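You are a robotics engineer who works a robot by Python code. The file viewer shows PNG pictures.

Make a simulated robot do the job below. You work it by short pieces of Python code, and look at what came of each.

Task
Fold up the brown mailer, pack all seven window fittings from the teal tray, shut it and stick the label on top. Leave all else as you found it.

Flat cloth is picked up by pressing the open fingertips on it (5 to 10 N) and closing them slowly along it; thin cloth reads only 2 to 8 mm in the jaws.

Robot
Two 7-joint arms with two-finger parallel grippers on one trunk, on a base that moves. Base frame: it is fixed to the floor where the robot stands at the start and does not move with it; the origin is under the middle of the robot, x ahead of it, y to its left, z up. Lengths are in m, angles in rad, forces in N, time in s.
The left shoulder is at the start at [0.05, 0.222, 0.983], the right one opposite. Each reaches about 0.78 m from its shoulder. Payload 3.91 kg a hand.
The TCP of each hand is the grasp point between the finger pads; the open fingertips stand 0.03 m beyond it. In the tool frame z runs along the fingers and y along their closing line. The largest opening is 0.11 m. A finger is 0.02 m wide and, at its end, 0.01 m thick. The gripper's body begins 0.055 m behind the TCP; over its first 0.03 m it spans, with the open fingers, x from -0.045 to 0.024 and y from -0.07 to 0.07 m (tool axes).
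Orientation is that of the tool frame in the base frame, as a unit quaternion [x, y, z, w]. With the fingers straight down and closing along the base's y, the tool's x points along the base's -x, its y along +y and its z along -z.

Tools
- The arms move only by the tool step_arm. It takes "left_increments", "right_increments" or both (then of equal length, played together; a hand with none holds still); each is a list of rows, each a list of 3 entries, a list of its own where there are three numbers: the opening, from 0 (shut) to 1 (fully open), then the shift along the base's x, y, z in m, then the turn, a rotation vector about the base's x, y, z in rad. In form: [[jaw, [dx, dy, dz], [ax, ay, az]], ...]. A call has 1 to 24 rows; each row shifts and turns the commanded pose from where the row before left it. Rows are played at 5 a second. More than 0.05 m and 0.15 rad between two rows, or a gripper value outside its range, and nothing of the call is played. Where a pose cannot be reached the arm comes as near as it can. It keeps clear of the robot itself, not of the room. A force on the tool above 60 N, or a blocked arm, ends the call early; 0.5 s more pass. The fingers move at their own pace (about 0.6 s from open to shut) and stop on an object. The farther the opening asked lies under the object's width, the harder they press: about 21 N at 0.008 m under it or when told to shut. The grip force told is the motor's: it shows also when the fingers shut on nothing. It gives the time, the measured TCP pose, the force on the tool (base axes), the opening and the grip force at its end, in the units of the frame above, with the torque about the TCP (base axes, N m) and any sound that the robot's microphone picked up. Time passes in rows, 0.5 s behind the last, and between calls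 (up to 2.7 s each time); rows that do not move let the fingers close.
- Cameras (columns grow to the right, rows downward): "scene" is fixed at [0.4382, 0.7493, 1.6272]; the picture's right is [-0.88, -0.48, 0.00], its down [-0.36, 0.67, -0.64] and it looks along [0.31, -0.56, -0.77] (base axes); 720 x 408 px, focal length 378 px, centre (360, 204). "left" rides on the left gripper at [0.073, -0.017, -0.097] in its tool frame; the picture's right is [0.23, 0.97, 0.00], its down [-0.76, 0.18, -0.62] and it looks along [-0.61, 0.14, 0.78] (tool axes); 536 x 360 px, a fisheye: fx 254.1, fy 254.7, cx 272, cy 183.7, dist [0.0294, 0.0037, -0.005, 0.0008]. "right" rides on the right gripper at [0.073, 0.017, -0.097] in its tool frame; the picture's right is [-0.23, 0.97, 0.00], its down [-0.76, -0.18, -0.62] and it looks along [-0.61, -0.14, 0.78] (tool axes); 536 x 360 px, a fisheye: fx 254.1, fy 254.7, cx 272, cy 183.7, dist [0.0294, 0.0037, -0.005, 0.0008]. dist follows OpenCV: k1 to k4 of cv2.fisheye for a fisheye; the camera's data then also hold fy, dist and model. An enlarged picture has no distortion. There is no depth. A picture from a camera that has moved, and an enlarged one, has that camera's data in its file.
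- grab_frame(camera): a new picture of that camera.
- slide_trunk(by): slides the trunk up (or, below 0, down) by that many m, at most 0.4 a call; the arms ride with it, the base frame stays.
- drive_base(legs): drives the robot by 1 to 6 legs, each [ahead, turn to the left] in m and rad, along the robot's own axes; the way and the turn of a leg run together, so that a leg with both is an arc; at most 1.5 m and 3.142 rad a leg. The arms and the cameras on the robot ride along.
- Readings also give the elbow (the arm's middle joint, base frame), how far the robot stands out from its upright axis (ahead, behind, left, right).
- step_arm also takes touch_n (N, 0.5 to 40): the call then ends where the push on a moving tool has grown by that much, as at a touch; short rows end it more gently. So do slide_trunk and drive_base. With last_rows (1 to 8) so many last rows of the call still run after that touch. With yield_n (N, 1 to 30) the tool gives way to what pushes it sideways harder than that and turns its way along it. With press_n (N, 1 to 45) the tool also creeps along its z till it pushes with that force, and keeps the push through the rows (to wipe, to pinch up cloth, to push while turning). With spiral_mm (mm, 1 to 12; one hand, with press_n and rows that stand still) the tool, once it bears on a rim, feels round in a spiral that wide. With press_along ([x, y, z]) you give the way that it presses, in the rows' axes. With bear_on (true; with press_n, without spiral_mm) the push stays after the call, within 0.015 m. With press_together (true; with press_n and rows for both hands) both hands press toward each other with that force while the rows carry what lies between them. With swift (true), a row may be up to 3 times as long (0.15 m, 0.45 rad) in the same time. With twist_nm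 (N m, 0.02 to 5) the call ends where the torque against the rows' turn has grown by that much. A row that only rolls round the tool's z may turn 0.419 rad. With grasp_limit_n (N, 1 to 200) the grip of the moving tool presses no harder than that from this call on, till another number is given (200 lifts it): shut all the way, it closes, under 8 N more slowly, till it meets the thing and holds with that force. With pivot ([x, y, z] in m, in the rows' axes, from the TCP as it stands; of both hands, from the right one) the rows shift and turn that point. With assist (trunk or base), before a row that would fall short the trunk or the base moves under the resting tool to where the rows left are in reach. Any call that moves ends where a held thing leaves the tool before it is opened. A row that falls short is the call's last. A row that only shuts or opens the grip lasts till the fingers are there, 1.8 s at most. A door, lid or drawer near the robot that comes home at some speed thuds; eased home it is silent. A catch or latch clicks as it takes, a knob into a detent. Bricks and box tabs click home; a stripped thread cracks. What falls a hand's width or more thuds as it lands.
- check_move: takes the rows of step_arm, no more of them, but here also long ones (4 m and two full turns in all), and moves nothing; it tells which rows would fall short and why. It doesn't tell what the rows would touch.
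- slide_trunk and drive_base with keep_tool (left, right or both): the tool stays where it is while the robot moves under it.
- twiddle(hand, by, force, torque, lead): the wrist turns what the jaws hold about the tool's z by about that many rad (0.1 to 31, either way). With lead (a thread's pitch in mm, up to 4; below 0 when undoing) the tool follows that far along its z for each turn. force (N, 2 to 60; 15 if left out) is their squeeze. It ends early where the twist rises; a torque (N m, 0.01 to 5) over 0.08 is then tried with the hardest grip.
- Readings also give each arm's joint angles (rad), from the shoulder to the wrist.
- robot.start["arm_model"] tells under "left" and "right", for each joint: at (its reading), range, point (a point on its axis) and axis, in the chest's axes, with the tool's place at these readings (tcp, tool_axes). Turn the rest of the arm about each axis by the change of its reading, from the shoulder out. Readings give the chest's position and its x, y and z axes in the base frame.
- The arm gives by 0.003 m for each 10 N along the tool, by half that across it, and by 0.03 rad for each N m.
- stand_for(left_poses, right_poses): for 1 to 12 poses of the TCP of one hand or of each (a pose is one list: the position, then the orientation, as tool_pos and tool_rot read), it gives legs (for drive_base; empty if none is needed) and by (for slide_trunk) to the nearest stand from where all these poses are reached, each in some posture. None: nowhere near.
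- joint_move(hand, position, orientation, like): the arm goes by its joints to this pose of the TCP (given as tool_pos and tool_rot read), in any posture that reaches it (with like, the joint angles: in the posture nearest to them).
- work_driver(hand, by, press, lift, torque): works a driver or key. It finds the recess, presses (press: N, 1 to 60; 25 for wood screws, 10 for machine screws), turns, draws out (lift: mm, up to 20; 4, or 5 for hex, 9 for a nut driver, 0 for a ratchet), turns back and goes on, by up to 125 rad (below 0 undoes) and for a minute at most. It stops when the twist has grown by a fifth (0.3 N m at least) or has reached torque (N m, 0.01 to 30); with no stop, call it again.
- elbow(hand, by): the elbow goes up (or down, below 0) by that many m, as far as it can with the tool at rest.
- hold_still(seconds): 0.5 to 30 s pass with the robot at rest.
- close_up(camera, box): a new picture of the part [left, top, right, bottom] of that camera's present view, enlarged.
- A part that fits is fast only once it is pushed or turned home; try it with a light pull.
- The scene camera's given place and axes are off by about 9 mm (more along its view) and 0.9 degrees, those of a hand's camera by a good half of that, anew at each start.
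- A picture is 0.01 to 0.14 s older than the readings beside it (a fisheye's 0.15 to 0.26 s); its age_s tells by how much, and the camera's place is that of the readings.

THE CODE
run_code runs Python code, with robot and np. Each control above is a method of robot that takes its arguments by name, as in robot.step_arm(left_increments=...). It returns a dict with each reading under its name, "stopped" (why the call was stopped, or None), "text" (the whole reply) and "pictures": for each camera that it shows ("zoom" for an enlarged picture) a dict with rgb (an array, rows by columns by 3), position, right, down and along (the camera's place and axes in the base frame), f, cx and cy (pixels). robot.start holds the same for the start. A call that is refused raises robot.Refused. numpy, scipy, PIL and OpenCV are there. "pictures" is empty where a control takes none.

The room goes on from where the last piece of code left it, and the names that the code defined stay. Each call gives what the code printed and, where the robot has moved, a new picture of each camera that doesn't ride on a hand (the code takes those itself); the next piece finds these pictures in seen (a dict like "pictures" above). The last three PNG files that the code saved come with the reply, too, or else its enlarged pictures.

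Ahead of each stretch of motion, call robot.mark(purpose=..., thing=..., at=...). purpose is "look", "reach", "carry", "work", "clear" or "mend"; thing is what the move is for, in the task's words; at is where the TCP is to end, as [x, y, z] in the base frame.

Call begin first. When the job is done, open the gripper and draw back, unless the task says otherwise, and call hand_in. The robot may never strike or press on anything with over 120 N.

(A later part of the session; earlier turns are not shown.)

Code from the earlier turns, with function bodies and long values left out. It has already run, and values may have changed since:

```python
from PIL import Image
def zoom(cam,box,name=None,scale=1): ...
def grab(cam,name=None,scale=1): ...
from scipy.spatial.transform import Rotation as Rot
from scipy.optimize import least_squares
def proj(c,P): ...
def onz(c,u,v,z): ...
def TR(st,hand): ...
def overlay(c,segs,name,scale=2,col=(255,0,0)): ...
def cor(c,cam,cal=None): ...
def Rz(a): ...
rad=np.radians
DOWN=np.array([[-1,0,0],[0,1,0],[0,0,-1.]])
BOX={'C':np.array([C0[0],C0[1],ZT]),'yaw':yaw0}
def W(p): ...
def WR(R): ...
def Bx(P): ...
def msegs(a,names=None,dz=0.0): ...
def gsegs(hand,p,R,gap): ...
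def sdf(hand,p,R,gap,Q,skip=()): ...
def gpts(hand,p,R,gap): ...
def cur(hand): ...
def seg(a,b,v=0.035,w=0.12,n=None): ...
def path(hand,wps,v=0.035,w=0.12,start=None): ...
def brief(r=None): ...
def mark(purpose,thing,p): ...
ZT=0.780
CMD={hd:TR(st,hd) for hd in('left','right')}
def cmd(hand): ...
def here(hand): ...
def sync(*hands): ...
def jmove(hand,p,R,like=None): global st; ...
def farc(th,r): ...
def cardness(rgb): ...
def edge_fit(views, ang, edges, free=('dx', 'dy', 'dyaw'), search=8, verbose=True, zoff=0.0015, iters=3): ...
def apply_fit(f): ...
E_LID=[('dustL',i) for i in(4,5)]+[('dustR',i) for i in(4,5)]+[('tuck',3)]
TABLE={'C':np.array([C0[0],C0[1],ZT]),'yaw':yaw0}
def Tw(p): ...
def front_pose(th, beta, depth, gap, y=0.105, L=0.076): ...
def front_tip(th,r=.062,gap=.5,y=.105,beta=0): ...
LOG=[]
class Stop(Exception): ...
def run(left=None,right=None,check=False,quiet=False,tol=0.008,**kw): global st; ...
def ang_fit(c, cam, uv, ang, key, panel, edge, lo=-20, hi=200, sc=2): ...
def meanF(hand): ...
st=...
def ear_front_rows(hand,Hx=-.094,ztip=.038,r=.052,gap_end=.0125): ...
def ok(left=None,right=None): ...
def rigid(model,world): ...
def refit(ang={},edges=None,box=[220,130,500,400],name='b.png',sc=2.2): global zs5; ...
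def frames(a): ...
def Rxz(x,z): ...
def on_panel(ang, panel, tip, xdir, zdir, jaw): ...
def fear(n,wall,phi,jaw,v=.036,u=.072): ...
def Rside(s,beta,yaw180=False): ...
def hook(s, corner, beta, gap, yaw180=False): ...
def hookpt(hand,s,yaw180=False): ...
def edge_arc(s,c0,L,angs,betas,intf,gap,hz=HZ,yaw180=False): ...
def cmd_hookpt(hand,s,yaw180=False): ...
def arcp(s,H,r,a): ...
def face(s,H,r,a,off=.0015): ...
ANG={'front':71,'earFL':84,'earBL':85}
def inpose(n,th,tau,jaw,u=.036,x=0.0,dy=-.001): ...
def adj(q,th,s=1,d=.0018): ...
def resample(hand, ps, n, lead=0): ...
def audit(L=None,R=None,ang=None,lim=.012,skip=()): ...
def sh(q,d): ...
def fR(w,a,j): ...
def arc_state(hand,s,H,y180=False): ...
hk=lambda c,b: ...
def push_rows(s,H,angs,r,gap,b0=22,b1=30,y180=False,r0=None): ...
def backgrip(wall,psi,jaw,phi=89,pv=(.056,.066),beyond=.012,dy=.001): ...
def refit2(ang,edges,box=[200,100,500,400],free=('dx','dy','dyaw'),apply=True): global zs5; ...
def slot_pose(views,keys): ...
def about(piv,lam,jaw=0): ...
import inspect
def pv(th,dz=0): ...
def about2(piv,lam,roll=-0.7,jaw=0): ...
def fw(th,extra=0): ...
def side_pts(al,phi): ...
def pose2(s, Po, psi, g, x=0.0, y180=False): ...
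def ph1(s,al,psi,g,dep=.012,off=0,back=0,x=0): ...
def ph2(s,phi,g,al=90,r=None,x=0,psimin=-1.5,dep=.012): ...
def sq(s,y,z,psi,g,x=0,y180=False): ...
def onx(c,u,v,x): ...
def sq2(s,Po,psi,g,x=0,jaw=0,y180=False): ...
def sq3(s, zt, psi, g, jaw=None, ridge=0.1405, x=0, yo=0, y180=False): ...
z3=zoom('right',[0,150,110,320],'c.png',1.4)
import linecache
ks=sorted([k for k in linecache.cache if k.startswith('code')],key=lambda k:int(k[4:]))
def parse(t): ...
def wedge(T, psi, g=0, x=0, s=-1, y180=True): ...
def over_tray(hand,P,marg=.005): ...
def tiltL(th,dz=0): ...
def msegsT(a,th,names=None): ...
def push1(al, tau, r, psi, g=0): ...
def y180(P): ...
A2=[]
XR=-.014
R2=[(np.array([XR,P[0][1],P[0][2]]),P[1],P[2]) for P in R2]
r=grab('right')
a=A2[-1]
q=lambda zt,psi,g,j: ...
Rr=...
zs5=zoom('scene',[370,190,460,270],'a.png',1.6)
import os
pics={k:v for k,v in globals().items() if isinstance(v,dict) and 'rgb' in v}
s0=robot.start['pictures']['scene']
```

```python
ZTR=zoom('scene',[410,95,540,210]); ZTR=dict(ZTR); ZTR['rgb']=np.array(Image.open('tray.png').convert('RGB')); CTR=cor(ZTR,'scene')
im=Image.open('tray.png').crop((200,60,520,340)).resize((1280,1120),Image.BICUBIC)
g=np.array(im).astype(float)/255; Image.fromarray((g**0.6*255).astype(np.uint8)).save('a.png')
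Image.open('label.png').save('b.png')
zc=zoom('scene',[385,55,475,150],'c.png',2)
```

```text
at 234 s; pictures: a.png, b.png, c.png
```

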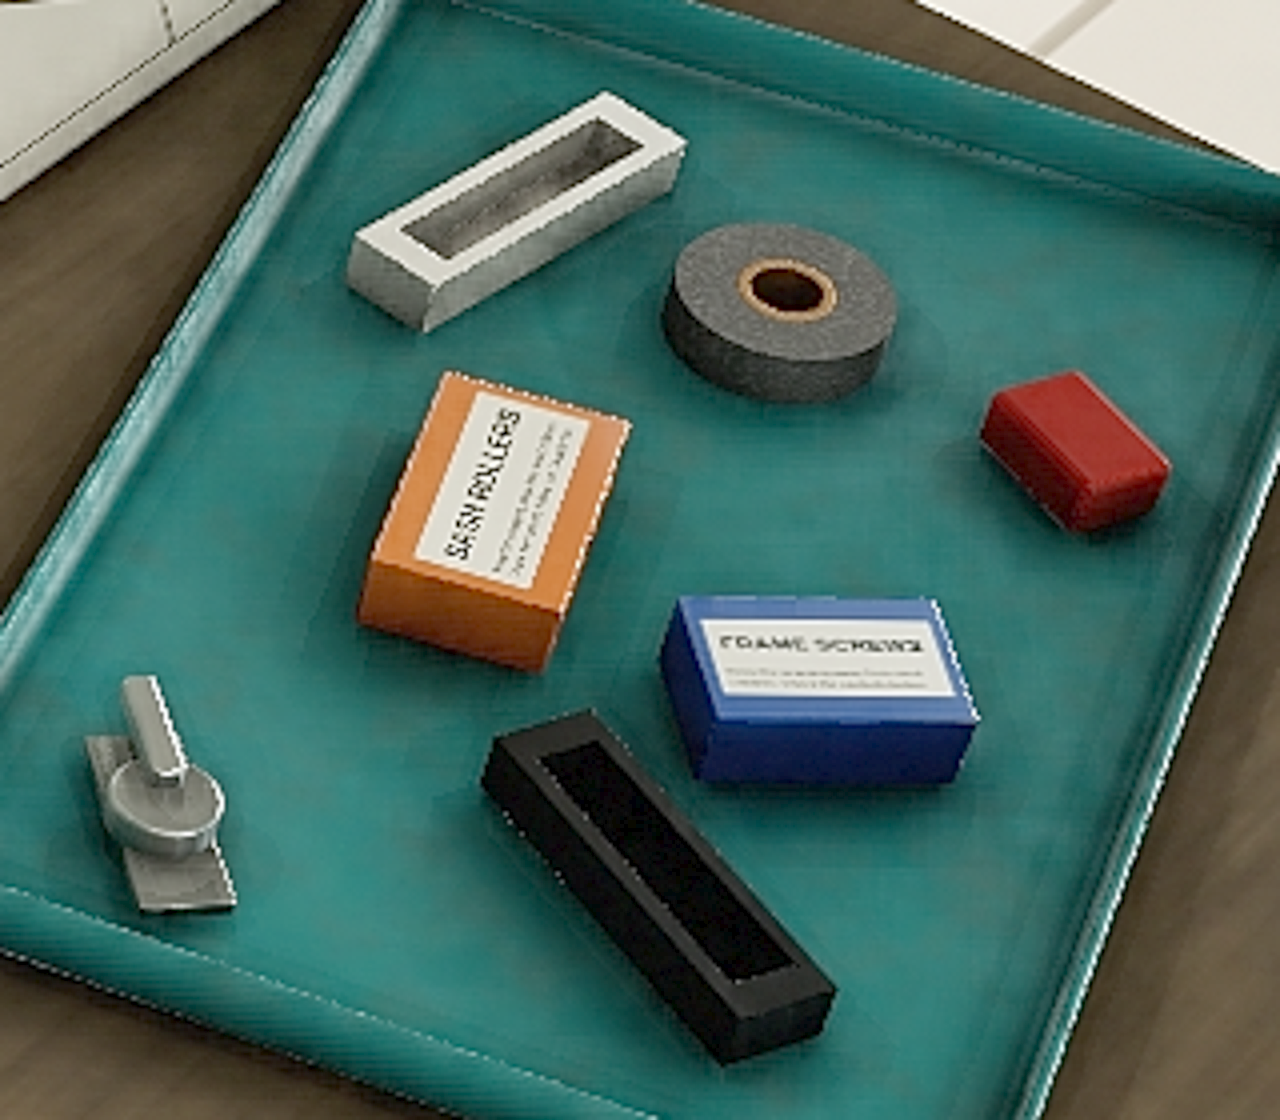

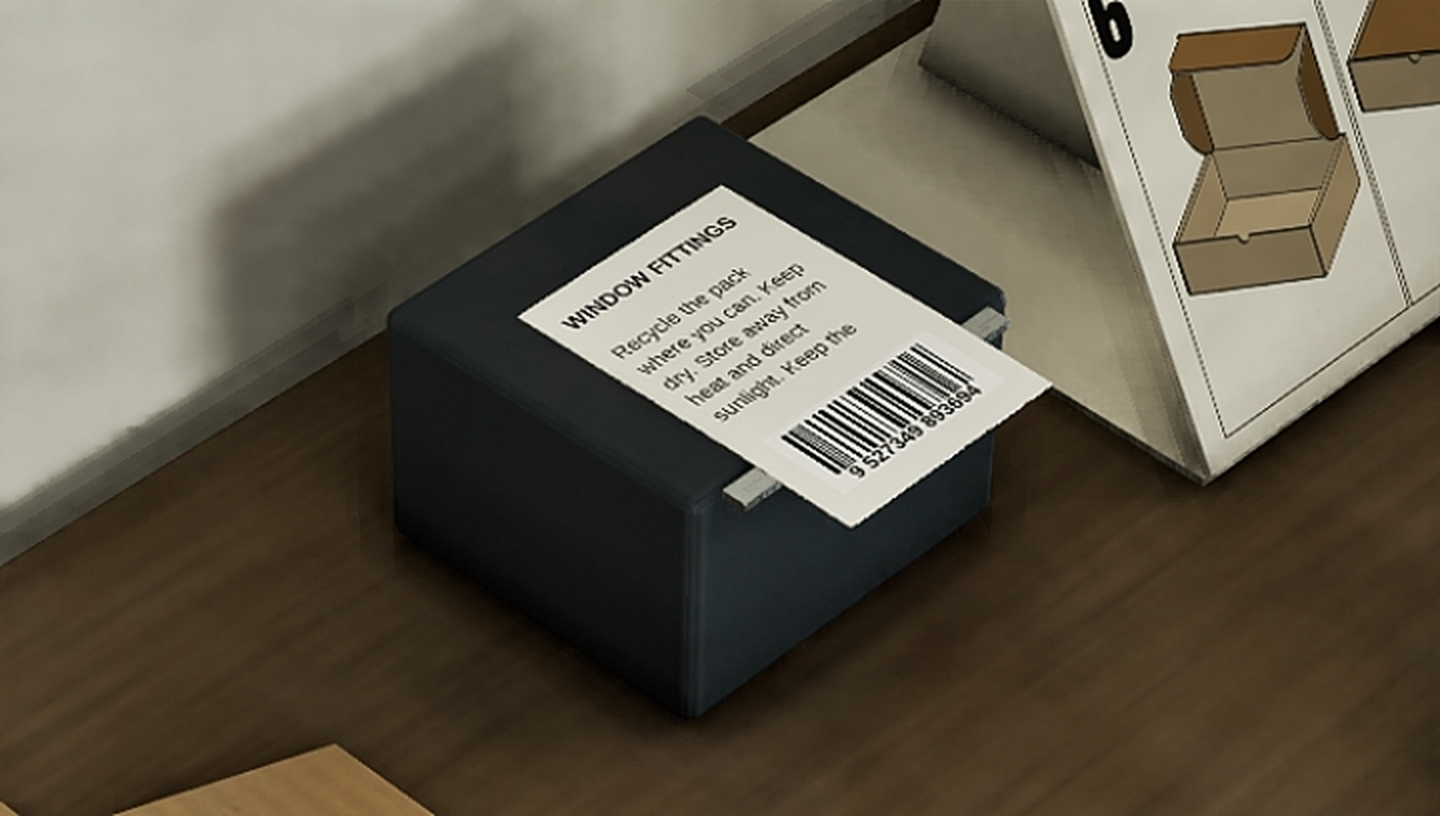

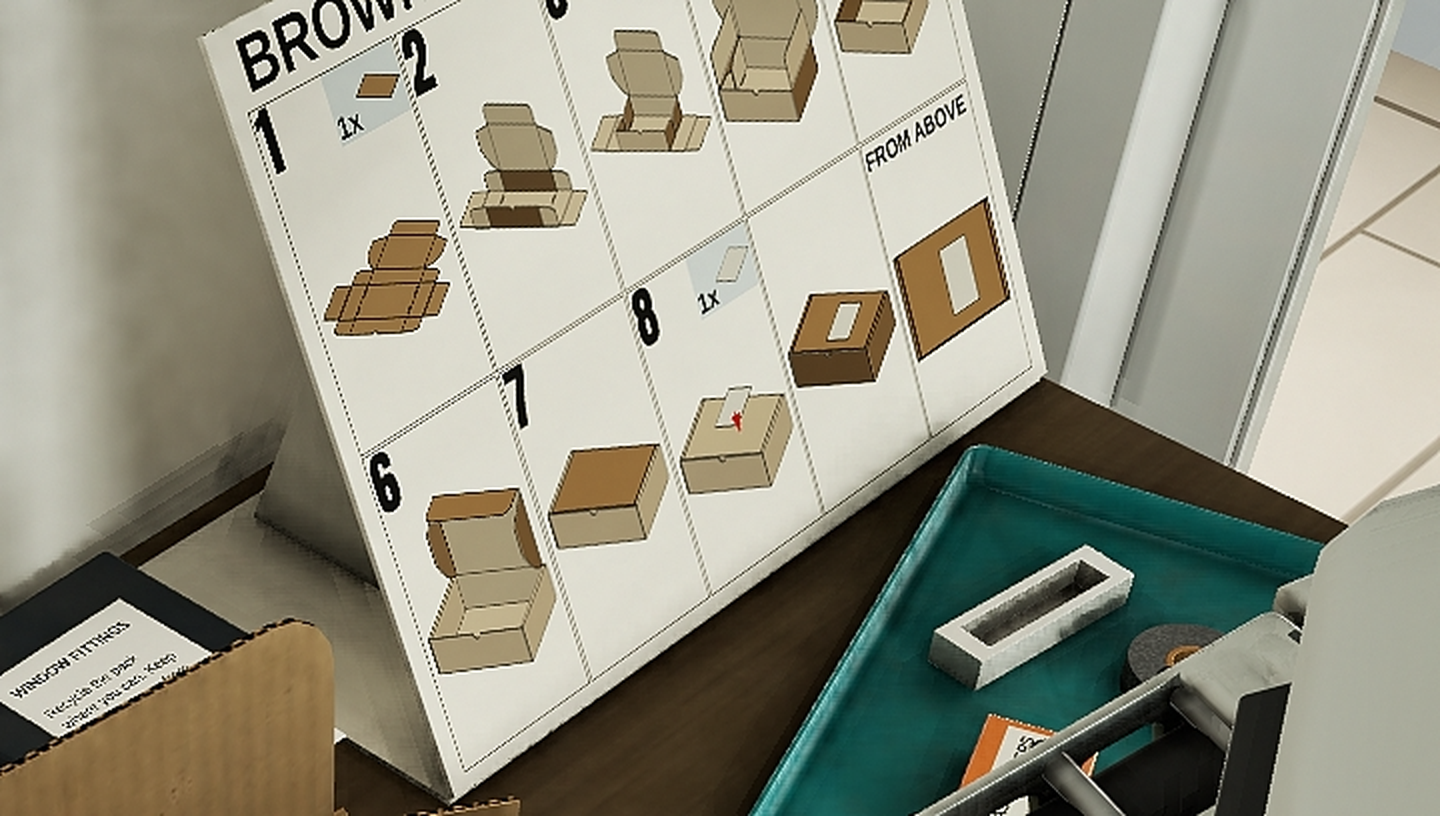

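```python
def Tb(P): return Rz(-TABLE['yaw'])@(np.array(P)-TABLE['C'])
print(TABLE)
px=lambda u,v:(200+u/4,60+v/4)
def fitbox(top,bot,z0=.003):
    # top: 4 corners in order; bot: {index: pixel}
    P=[Tb(onz(CTR,*px(*t),ZT+.025)) for t in top]; c=np.mean(P,0); e=P[1]-P[0]; sg=np.sign(np.cross(e,P[2]-P[1])[2])
    def cs(x): 
        R=Rz(x[2])[:2,:2]; return [np.r_[x[:2]+R@np.array([a*x[3]/2,sg*b*x[4]/2])] for a,b in((-1,-1),(1,-1),(1,1),(-1,1))]
    def res(x):
        C=cs(x); o=[proj(CTR,Tw([*C[i],z0+x[5]]))-px(*top[i]) for i in range(4)]+[proj(CTR,Tw([*C[i],z0]))-px(*b) for i,b in bot.items()]
        return np.concatenate(o)
    s_=least_squares(res,[c[0],c[1],np.arctan2(e[1],e[0]),np.linalg.norm(e),np.linalg.norm(P[2]-P[1]),.02],x_scale=.01); x=s_.x
    yaw,L_,W_=(x[2],x[3],x[4]) if x[3]>x[4] else (x[2]+np.pi/2,x[4],x[3]); yaw=(yaw+np.pi/2)%np.pi-np.pi/2
    return dict(c=x[:2],yaw=yaw,L=L_,W=W_,H=x[5],res=np.abs(s_.fun).max())
IT={}
IT['white']=fitbox([(608,92),(686,142),(434,287),(358,236)],{2:(424,332),3:(347,280),1:(674,188)})
IT['orange']=fitbox([(448,373),(630,421),(562,611),(373,557)],{2:(543,671),3:(358,619)})
IT['blue']=fitbox([(679,598),(936,600),(980,720),(713,718)],{3:(697,780),2:(955,783),0:(661,660)})
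IT['red']=fitbox([(995,395),(1078,368),(1174,466),(1092,497)],{3:(1079,536),2:(1159,506),0:(980,437)})
IT['black']=fitbox([(496,737),(593,709),(836,991),(739,1018)],{3:(724,1064),2:(823,1036),0:(481,782)})
IT['catch']=fitbox([(86,737),(176,733),(236,900),(141,905)],{3:(139,913),2:(234,908)})
for k,v in IT.items(): print(k,np.round(v['c']*1000),round(np.degrees(v['yaw'])),[round(v[q]*1000,1) for q in'LWH'],round(v['res'],1))
for h in(.020,.023):
    c=Tb(onz(CTR,*px(786,290),ZT+h)); e=[Tb(onz(CTR,*px(*t),ZT+h)) for t in((674,285),(897,297),(786,223),(786,360))]; print('tape',h,np.round(c*1000),[round(np.linalg.norm(q-c)*1000,1) for q in e],'bottom',np.round(Tb(onz(CTR,*px(775,403),ZT+.003))*1000),np.round(e[3]*1000))
for h in(.014,.018):
    c=Tb(onz(CTR,*px(167,800),ZT+h)); print('disc',h,np.round(c*1000),round(np.linalg.norm(Tb(onz(CTR,*px(224,803),ZT+h))-c)*1000,1),'lever',np.round(Tb(onz(CTR,*px(139,680),ZT+h+.007))*1000),np.round(Tb(onz(CTR,*px(172,770),ZT+h+.007))*1000))
print('box in table',np.round(Tb(BOX['C'])*1000),np.degrees(BOX['yaw']-TABLE['yaw']),'base',np.round(Tb([*st['robot x, y, heading'][:2],ZT])*1000),np.degrees(st['robot x, y, heading'][2]-TABLE['yaw']))
```

```text
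{'C': array([0.6808, 0.2839, 0.78  ]), 'yaw': np.float64(-0.2610805753013022)}
white [ 118. -685.] 83 [np.float64(94.9), np.float64(25.5), np.float64(14.0)] 0.4
orange [  54. -579.] -69 [np.float64(73.3), np.float64(44.1), np.float64(18.9)] 0.3
blue [ -32. -581.] 44 [np.float64(59.7), np.float64(40.4), np.float64(19.1)] 0.9
red [ -30. -703.] -23 [np.float64(38.4), np.float64(24.4), np.float64(12.7)] 1.1
black [ -39. -503.] -23 [np.float64(95.5), np.float64(25.5), np.float64(14.0)] 0.7
catch [  54. -446.] -40 [np.float64(54.3), np.float64(21.5), np.float64(2.5)] 0.2
tape 0.02 [  48. -693.   20.] [np.float64(27.3), np.float64(26.9), np.float64(26.9), np.float64(27.4)] bottom [  35. -675.    3.] [  34. -670.   20.]
tape 0.023 [  46. -689.   23.] [np.float64(27.2), np.float64(26.9), np.float64(26.8), np.float64(27.3)] bottom [  35. -675.    3.] [  32. -666.   23.]
disc 0.014 [  52. -444.   14.] 12.7 lever [  76. -464.   21.] [  53. -446.   21.]
disc 0.018 [  50. -440.   18.] 12.7 lever [  74. -460.   25.] [  52. -442.   25.]
box in table [-33. -30.   0.] -4.886041799099942 base [-453.    6.    0.] -0.16727071384163741
at 234 s; pictures: none, as the robot has not moved
```

```python
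IT['tape']=dict(c=np.array([.0495,-.6955]),yaw=0.,L=.054,W=.054,H=.015,round=True)
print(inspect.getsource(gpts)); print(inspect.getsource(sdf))
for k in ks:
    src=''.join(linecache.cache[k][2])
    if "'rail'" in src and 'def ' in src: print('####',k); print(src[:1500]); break
sync()
BOX0=dict(BOX)
tgtC=Tw([.005,-.160,0]); tgtY=TABLE['yaw']
# true centre from the two wall grips
pl,Rl=cur('left'); pr,Rr_=cur('right'); print(pl*1000,pr*1000)
def moved(P,t):
    C=BOX['C']+(tgtC-BOX['C'])*t; dy=(tgtY-BOX['yaw'])*t
    return (Bx(C)+Rz(dy)@P[0],Rz(dy)@P[1],0)
ts=[0,.08,.25,.5,.75,.92,1]
L=[moved((pl+[0,0,.0005],DOWN),t) for t in ts]; Rr=[moved((pr+[0,0,.0005],Rz(np.pi)@DOWN),t) for t in ts]
ok(L,Rr); print(L[-1][0],Rr[-1][0], st['left_elbow'],st['right_elbow'])
```

```text
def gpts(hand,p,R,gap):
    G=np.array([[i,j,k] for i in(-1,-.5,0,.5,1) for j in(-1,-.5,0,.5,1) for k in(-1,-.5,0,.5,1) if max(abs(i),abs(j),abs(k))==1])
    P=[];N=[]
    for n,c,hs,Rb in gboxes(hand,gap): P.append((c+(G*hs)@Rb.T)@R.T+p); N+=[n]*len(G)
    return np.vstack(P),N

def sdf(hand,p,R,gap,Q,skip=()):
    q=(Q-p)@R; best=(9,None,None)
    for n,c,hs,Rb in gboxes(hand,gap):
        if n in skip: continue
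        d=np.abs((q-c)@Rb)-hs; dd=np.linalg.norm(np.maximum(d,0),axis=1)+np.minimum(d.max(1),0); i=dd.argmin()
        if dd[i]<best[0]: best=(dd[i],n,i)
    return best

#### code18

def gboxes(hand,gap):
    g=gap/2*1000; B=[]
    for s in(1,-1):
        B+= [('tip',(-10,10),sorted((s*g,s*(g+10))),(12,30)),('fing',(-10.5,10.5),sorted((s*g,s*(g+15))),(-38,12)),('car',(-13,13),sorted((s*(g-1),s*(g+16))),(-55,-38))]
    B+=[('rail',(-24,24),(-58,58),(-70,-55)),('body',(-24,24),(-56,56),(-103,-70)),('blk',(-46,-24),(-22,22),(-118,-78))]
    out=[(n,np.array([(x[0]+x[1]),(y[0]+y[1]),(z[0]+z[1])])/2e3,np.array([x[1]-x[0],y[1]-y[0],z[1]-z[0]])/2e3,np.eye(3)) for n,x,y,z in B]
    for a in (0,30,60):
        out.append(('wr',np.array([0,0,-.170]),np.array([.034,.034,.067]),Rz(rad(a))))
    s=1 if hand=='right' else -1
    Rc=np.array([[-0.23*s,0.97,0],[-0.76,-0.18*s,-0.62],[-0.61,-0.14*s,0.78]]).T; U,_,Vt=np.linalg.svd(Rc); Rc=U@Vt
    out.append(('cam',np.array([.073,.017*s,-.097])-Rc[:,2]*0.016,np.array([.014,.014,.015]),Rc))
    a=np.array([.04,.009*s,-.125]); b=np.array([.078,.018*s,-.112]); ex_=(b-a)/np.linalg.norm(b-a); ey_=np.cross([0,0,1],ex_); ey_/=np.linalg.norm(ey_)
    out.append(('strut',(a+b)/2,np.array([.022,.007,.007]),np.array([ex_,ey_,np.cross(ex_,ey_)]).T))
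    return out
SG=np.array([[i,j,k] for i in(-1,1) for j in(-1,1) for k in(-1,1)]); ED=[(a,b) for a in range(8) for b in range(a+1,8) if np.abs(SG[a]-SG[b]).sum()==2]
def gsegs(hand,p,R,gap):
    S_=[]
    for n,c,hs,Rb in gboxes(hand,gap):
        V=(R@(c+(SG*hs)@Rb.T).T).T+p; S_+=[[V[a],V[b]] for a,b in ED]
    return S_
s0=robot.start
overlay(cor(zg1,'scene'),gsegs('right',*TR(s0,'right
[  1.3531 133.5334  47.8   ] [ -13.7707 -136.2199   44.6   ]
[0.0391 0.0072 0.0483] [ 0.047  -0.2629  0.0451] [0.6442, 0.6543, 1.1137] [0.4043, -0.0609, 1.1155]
at 234 s; pictures: scene
```

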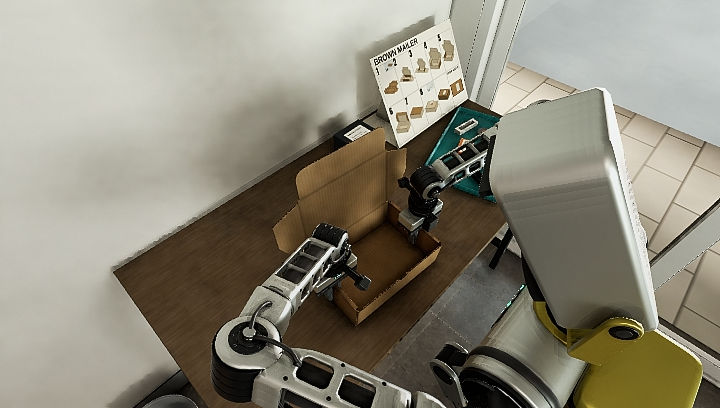

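```python
P=tiltL(-1.2,-.006); CMD['left']=(W(P[0]),WR(P[1]))
P=sq3(-1,.0215,0,.0095,0,ridge=.1402,x=XR,y180=True); CMD['right']=(W(P[0]+[0,0,-.012]),WR(P[1]))
print(cmd('left')[0]*1000,cmd('right')[0]*1000)
pl=np.array([.0005,.1345,.0478]); pr=np.array([XR,-.1358,.0446])
L=[moved((pl,DOWN),t) for t in ts]; Rr=[moved((pr,Rz(np.pi)@DOWN),t) for t in ts]
ok(L,Rr); mark('carry','brown mailer',Rr[-1][0])
run(left=L,right=Rr)
BOX['C']=tgtC.copy(); BOX['yaw']=tgtY
zs5=zoom('scene',[300,90,520,310]); overlay(cor(zs5,'scene'),msegs(ANG),'a.png',2)
```

```text
[ -0.     135.1874  40.8955] [ -14.   -135.45   39.5 ]
t 236.2 stopped: None | base [-421.    0.] chest z 1.0831
  left [40.   8.7 48.3] z [-0.001  0.004 -1.   ] y [-0.086  0.996  0.004] F [0.4 0.6 1.6] T [-0.03 -0.06  0.05] gap 0.0091 20.6
  right [  47.6 -262.7   44.1] z [-0.     0.002 -1.   ] y [ 0.085 -0.996 -0.002] F [-1.2 -1.1  1.7] T [ 0.04 -0.12  0.08] gap 0.0092 9.2
   > left joints allow a turn about the tool's z of: [1.047, -5.236]
   > right joints allow a turn about the tool's z of: [2.269, -3.665]
at 236 s; pictures: scene, a.png
```

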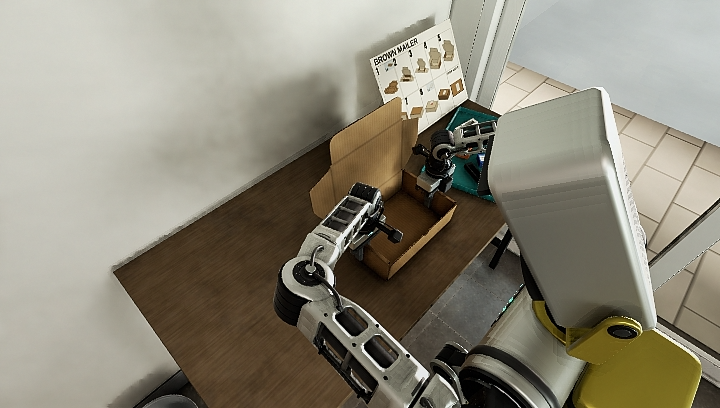

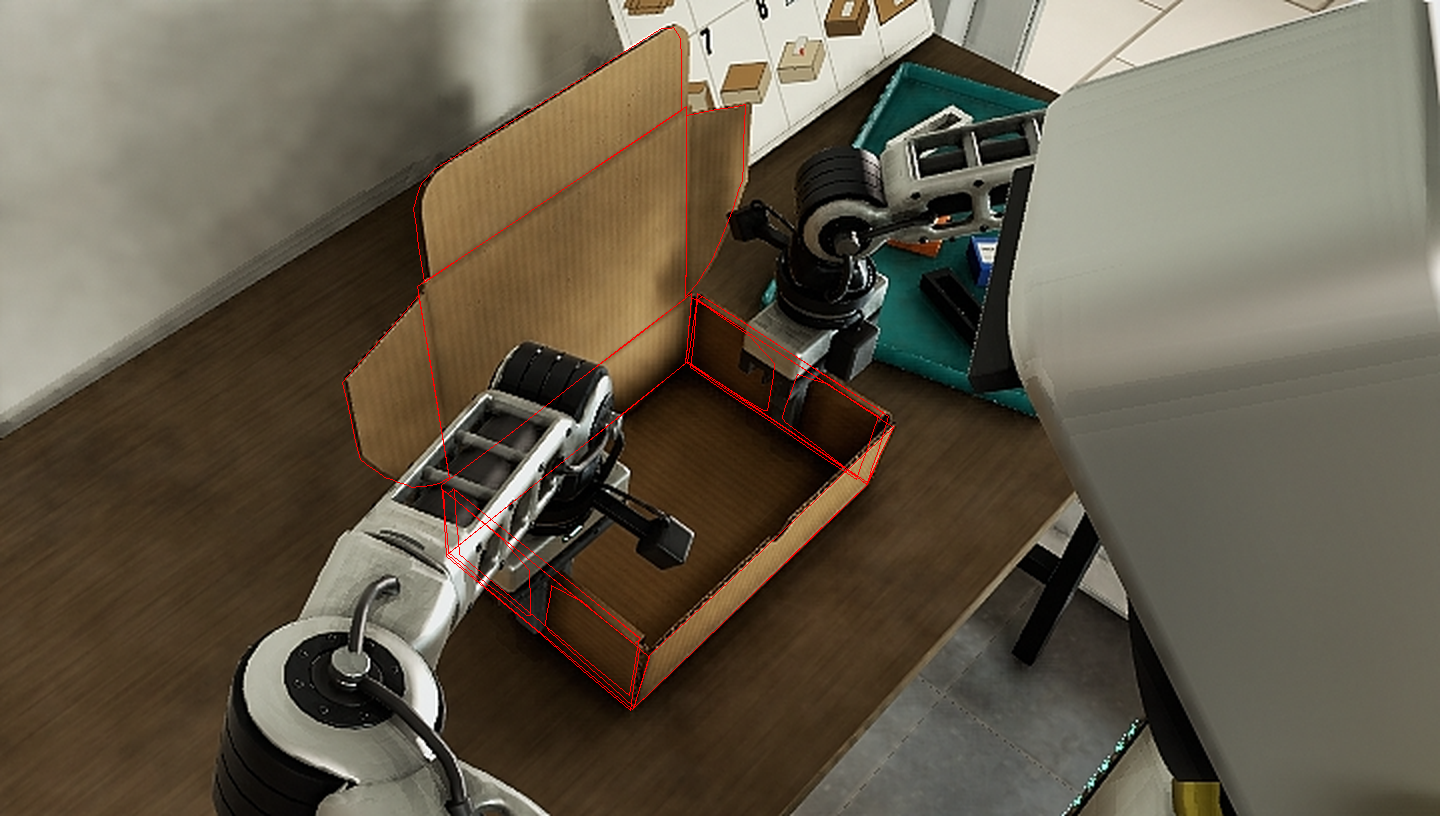

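```python
def DN(yaw): return Rz(rad(yaw))@DOWN
pl,Rl=cmd('left'); pr,Rr_=cmd('right'); print(pl*1000,pr*1000)
Lw=[(pl,Rl,.030/.11),(pl+[0,0,.030],Rl,.034/.11),(pl+[0,0,.072],Rl,.034/.11),([-.030,.165,.150],DOWN,.034/.11),([-.120,.280,.175],DOWN,.034/.11),([-.215,.400,.170],DOWN,.034/.11)]
Rw=[(pr,Rr_,.030/.11),(pr+[0,0,.030],Rr_,.034/.11),(pr+[-.004,0,.072],Rr_,.034/.11),([-.035,-.145,.150],DN(-172),.036/.11),([-.070,-.155,.170],DN(-120),.040/.11),([-.105,-.160,.175],DN(-23),.046/.11)]
L=path('left',Lw,v=.045); Rr=[]
a_=here('right')
for b_ in Rw:
    b_=(np.array(b_[0],float),b_[1],b_[2]); roll=np.linalg.norm(Rot.from_matrix(b_[1]@a_[1].T).as_rotvec())
    Rr+=seg(a_,b_,v=.045,w=.145); a_=b_
print(len(L),len(Rr))
audit(L,Rr,ANG,lim=.008); ok(L,Rr)
```

```text
[  0.5 134.5  47.8] [ -14.  -135.8   44.6]
13 23
 hands: 154mm Lrail-Rrail row 0
Traceback (most recent call last):
  File "code136", line 11, in <module>
    audit(L,Rr,ANG,lim=.008); ok(L,Rr)
                              ~~^^^^^^
  File "code45", line 13, in ok
    if 'every row is in reach' not in t: raise Stop(t)
                                         ^^^^^^^^^^^^^
Stop: left hand would fall short: row 13 (row 13: joint 4 at its end (1 is at the shoulder); short by 0.027 m and 0.0 rad; the last pose is in reach with the trunk moved by -0.05 m; with assist the robot looks for a place from which the rows are in reach)
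at 236 s; pictures: scene
```

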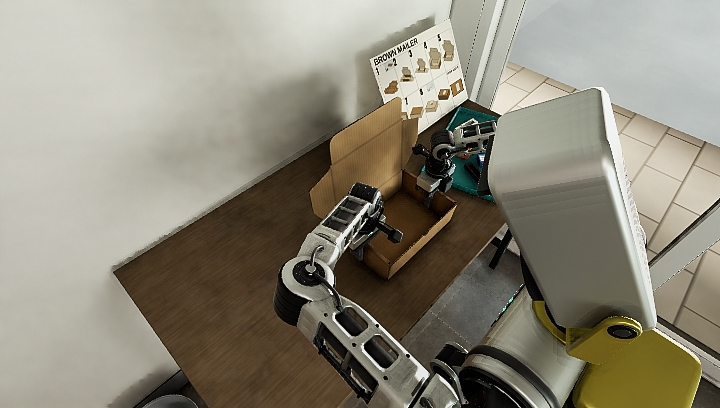

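```python
Lw=[(pl,Rl,.030/.11),(pl+[0,0,.030],Rl,.034/.11),(pl+[0,0,.072],Rl,.034/.11),([-.030,.165,.150],DOWN,.034/.11),([-.100,.270,.170],DOWN,.034/.11),([-.178,.380,.170],DOWN,.034/.11)]
Rw=[(pr,Rr_,.030/.11),(pr+[0,0,.030],Rr_,.034/.11),(pr+[-.004,0,.072],Rr_,.034/.11),([-.035,-.145,.145],DN(-184),.034/.11),([-.090,-.150,.155],DN(-203),.046/.11)]
L=path('left',Lw,v=.048); Rr=path('right',Rw,v=.045)
audit(L,Rr,ANG,lim=.008); ok(L,Rr)
mark('clear','brown mailer',Rr[-1][0])
run(left=L,right=Rr,grasp_limit_n=200)
print(st['stands out'],Bx(st['left_elbow'])*1000,Bx(st['right_elbow'])*1000)
zs5=zoom('scene',[300,90,520,310])
f=edge_fit([(zs5,'scene')],ANG,E_LID+[('front',1),('front',3),('outL',1)],free=('dx','dy','dyaw','lid','front'),search=6)
overlay(cor(zs5,'scene'),msegs(ANG),'a.png',2)
```

```text
hands: 154mm Lrail-Rrail row 0
t 239.7 stopped: None | base [-458.  166.] chest z 1.0803
  left [-176.5  380.8  171.2] z [ 0.002  0.002 -1.   ] y [0.004 1.    0.002] F [-0.1 -0.3  0.3] T [ 0.01 -0.01  0.02] gap 0.0342 0.1
  right [ -89.9 -150.   154.2] z [-0.002  0.    -1.   ] y [-0.387 -0.922  0.001] F [-0.  -0.3 -0.1] T [-0.02 -0.01  0.  ] gap 0.0453 0.0
   > left joints allow a turn about the tool's z of: [1.047, -4.887]
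   > right joints allow a turn about the tool's z of: [1.745, -4.014]
[0.459, 0.293, 0.545, 0.567] [-279.017   647.9733  364.8   ] [-310.6206 -332.8219  345.    ]
{'dx': -0.85, 'dy': -1.51, 'dyaw': -0.2, 'lid': 0.65, 'front': 0.58} n 164 med|r| 0.32
at 240 s; pictures: scene, a.png
```

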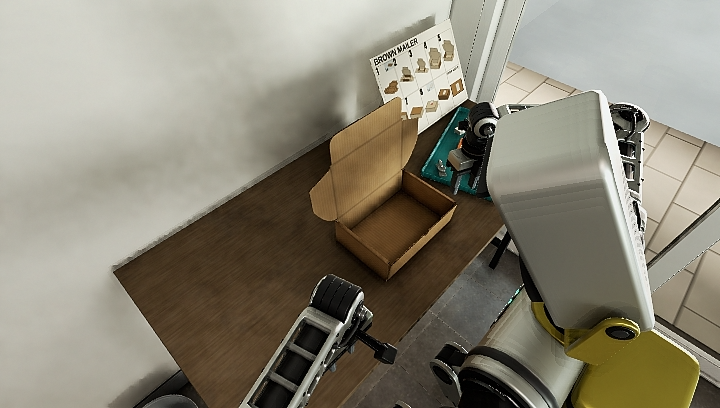

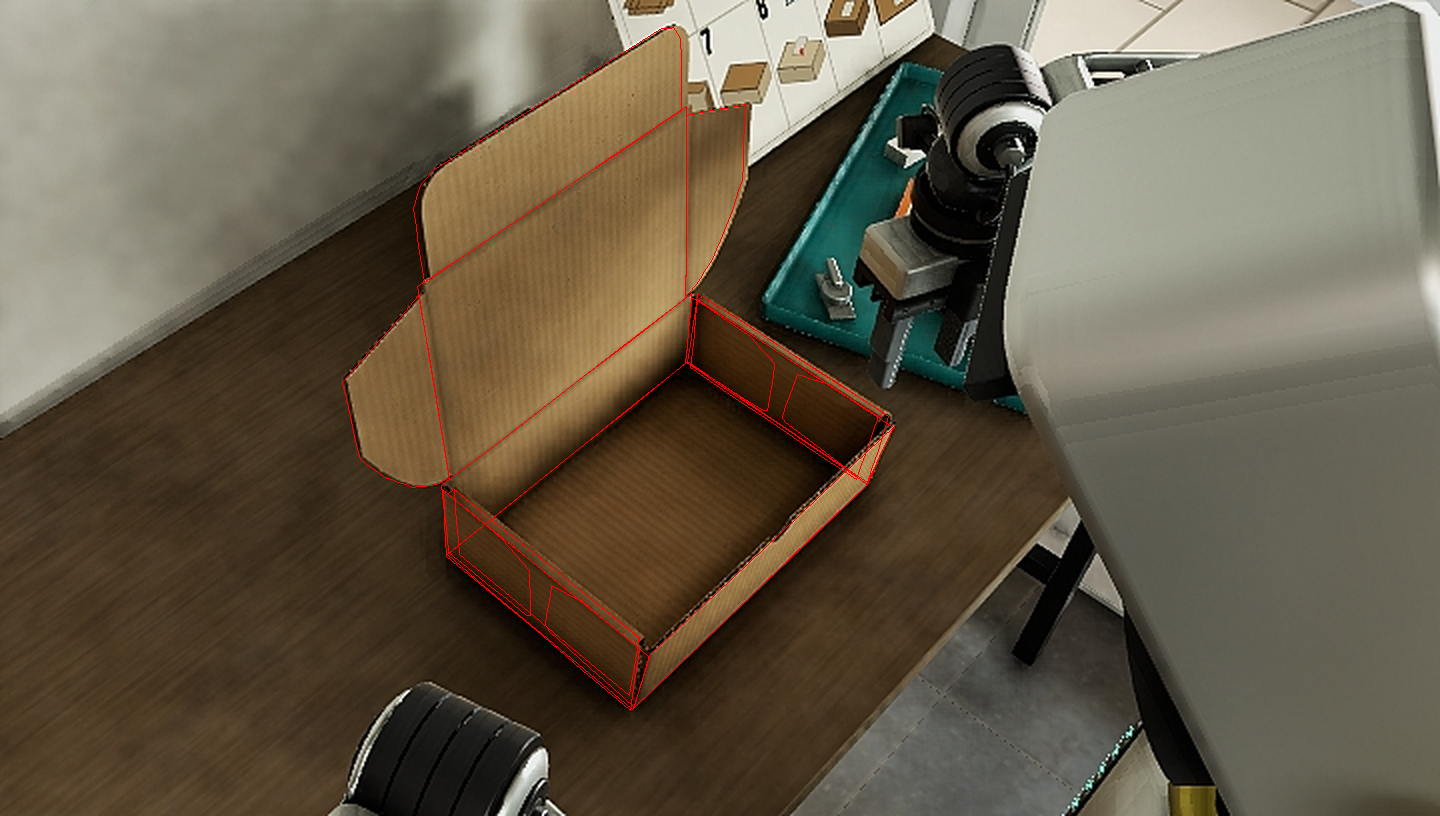

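```python
apply_fit(f); ANG.update(front=85.5,lid=-3.9)
from scipy.optimize import minimize
b0=np.r_[Bx([*st['robot x, y, heading'][:2],ZT])[:2],st['robot x, y, heading'][2]-BOX['yaw']]
rel={k:Rz(-b0[2])[:2,:2]@(Bx(st[k])[:2]-b0[:2]) for k in('left_elbow','right_elbow','left_tool_pos','right_tool_pos')}
def sim(legs,n=12):
    p=b0.copy(); out=[p.copy()]
    for a,t in legs:
        for _ in range(n):
            h=p[2]+t/n/2; p=p+[a/n*np.cos(h),a/n*np.sin(h),t/n]; out.append(p.copy())
    return np.array(out)
goal=np.array([-.440,-.035,0])
def pts_(T,k): return T[:,:2]+np.array([Rz(h)[:2,:2]@rel[k] for h in T[:,2]])
def cons(x):
    T=sim(x.reshape(-1,2)); e=pts_(T,'left_elbow'); r_=pts_(T,'right_tool_pos')
    return np.r_[.030-e[:,0],-.436-T[:,0],.0-r_[:,0]]
best=None
for x0 in([-.1,-.5,.1,-.5,.2,1],[-.1,0,0,-1,.25,1],[-.15,-.9,.2,0,.1,.9]):
    s_=minimize(lambda x:np.sum(np.sqrt((x[0::2]/.2)**2+(x[1::2]/.6)**2+1e-4)),x0,constraints=[dict(type='eq',fun=lambda x:sim(x.reshape(-1,2))[-1]-goal),dict(type='ineq',fun=cons)],method='SLSQP')
    print(s_.success,round(s_.fun,2),np.round(s_.x,3))
    if s_.success and(best is None or s_.fun<best.fun): best=s_
T=sim(best.x.reshape(-1,2)); print(np.round(T[::4]*[1000,1000,57.3]))
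for k in rel: P=pts_(T,k); print(k,np.round(P.min(0)*1000),np.round(P.max(0)*1000))
for a_,k_,t_ in LOG[:0]: pass
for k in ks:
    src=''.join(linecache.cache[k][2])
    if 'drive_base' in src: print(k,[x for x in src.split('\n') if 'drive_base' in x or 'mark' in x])
```

```text
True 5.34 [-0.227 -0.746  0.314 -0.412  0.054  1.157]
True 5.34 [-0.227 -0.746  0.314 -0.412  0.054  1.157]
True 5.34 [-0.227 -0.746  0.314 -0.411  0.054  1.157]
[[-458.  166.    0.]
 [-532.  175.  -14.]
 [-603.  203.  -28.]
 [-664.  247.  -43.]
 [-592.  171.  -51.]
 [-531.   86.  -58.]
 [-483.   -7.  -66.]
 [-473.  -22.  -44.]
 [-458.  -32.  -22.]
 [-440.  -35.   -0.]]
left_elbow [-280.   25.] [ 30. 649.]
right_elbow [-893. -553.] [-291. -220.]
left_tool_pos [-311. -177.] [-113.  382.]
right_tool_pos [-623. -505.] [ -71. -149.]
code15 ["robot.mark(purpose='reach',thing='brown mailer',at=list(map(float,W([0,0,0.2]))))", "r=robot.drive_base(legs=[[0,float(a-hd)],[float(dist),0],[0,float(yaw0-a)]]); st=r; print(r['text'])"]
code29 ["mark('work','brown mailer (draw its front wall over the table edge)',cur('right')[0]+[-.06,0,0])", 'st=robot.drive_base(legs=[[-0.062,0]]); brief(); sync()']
at 240 s; pictures: none, as the robot has not moved
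```

```python
c3=cor(z3,'right')
for n,(u,v),zz in(('pen',(365,540),0.0),('stack',(210,660),0.0),('stack2',(405,668),0.0),('box',(312,682),0.0)):
    print(n,np.round(Bx(onz(c3,u/1.4,v/1.4,zz))*1000))
l=grab('left','a.png',2); r=grab('right','b.png',2)
```

```text
pen [-1090.  1402.  -780.]
stack [-1387.  2020.  -780.]
stack2 [-1398.  1284.  -780.]
box [-1435.  1617.  -780.]
at 240 s; pictures: a.png, b.png
```

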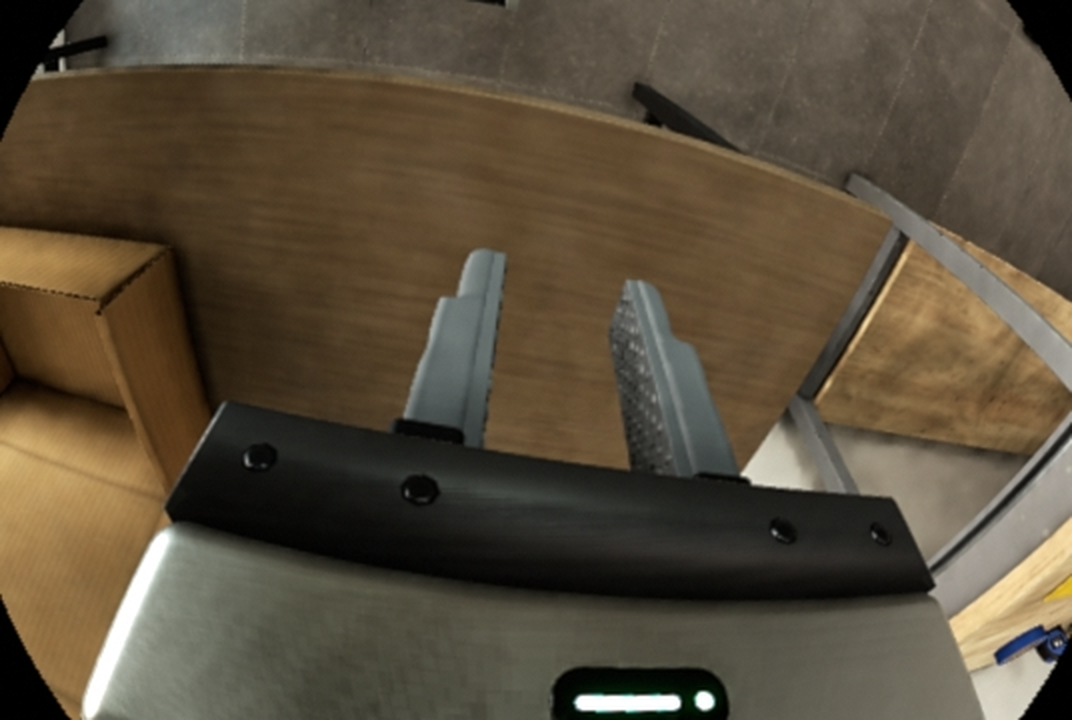

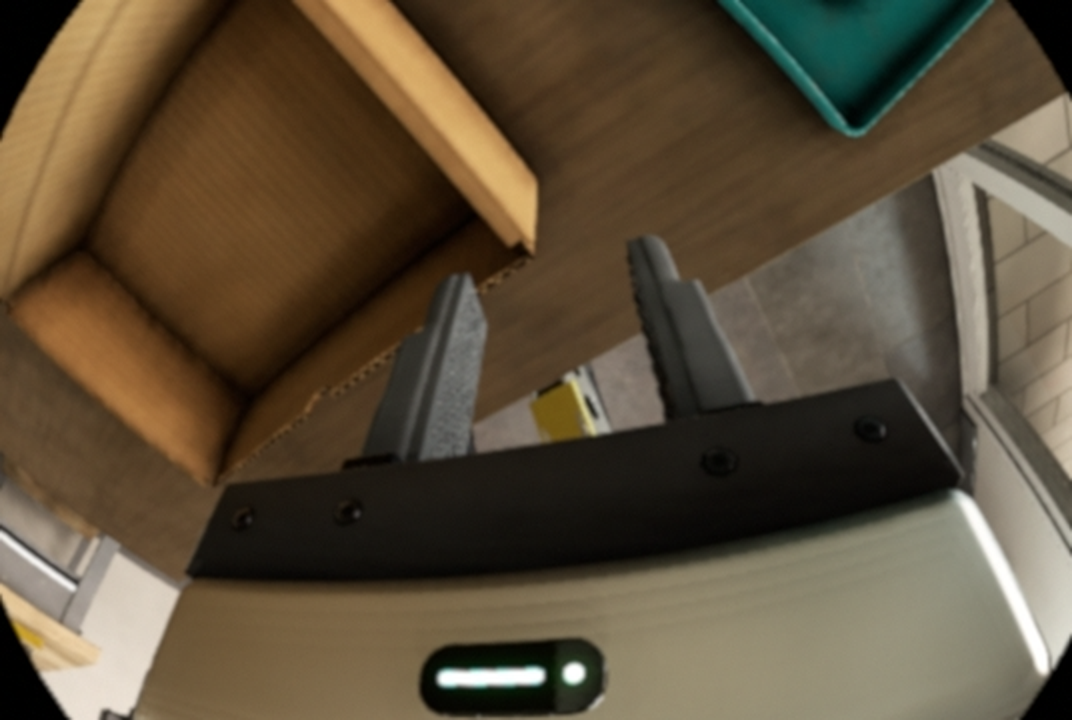

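```python
cr_=cor(r,'right')
dd=[Bx(onz(cr_,u/2,v/2,0))[1] for u,v in((935,180),(962,400),(965,480))]; print(np.round(np.array(dd)*1000))
if max(dd)<-.68:
    mark('reach','window fittings in the teal tray',[-.07,-.35,.155])
    st=robot.drive_base(legs=[[float(a),float(t)] for a,t in best.x.reshape(-1,2)]); sync(); brief(); print(np.degrees(st['robot x, y, heading'][2]-BOX['yaw']))
    r=grab('right','b.png',2)
```

```text
[-823. -818. -835.]
t 246.7 stopped: None | base [-445.  -28.] chest z 1.0796
  left [-161.6  187.4  170.5] z [-0.002  0.002 -1.   ] y [-0.008  1.     0.002] F [ 0.5 -0.3  0.4] T [-0.    0.01 -0.02] gap 0.0342 0.0
  right [ -68.4 -341.7  153.5] z [-0.004  0.002 -1.   ] y [-0.375 -0.927 -0.001] F [-0.1  0.6  0. ] T [ 0.02  0.01 -0.01] gap 0.0453 0.0
-0.08018911942392326
at 247 s; pictures: scene, b.png
```

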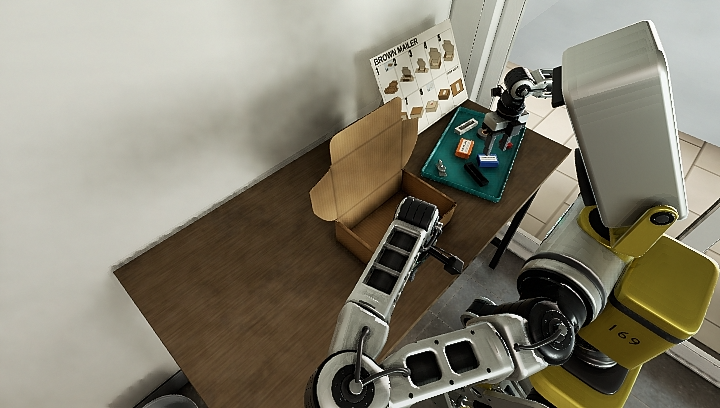

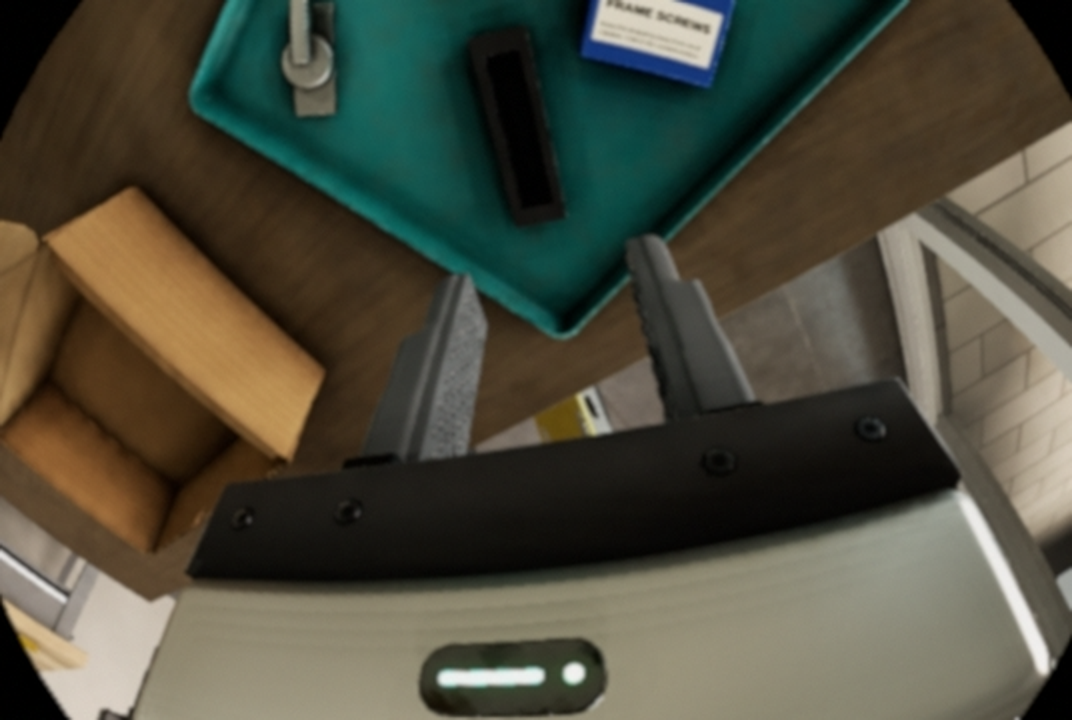

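```python
for k,v in IT.items():
    v['w']=Tw([*v['c'],0]); v['wyaw']=v['yaw']+TABLE['yaw']
def item_segs(v,c=None,yaw=None,z0=.003):
    c=v['w'] if c is None else c; yaw=v['wyaw'] if yaw is None else yaw
    if v.get('round'): P=[np.array([np.cos(t),np.sin(t),0])*v['L']/2 for t in np.linspace(0,2*np.pi,25)]
    else: P=[np.array([a*v['L']/2,b*v['W']/2,0]) for a,b in((-1,-1),(1,-1),(1,1),(-1,1),(-1,-1))]
    return [[c+Rz(yaw)@p+[0,0,z0+h] for p in P] for h in(0,v['H'])]
SS=sum([item_segs(v) for v in IT.values()],[])
zt=zoom('scene',[420,100,530,200]); overlay(cor(zt,'scene'),SS+gsegs('right',*TR(st,'right'),st['right_finger_gap'])[:72],'a.png',2)
zr=zoom('right',[100,0,400,150]); overlay(cor(zr,'right'),SS,'b.png',2)
zc=zoom('right',[125,0,185,65],'c.png',1.3)
```

```text
at 247 s; pictures: a.png, b.png, c.png
```

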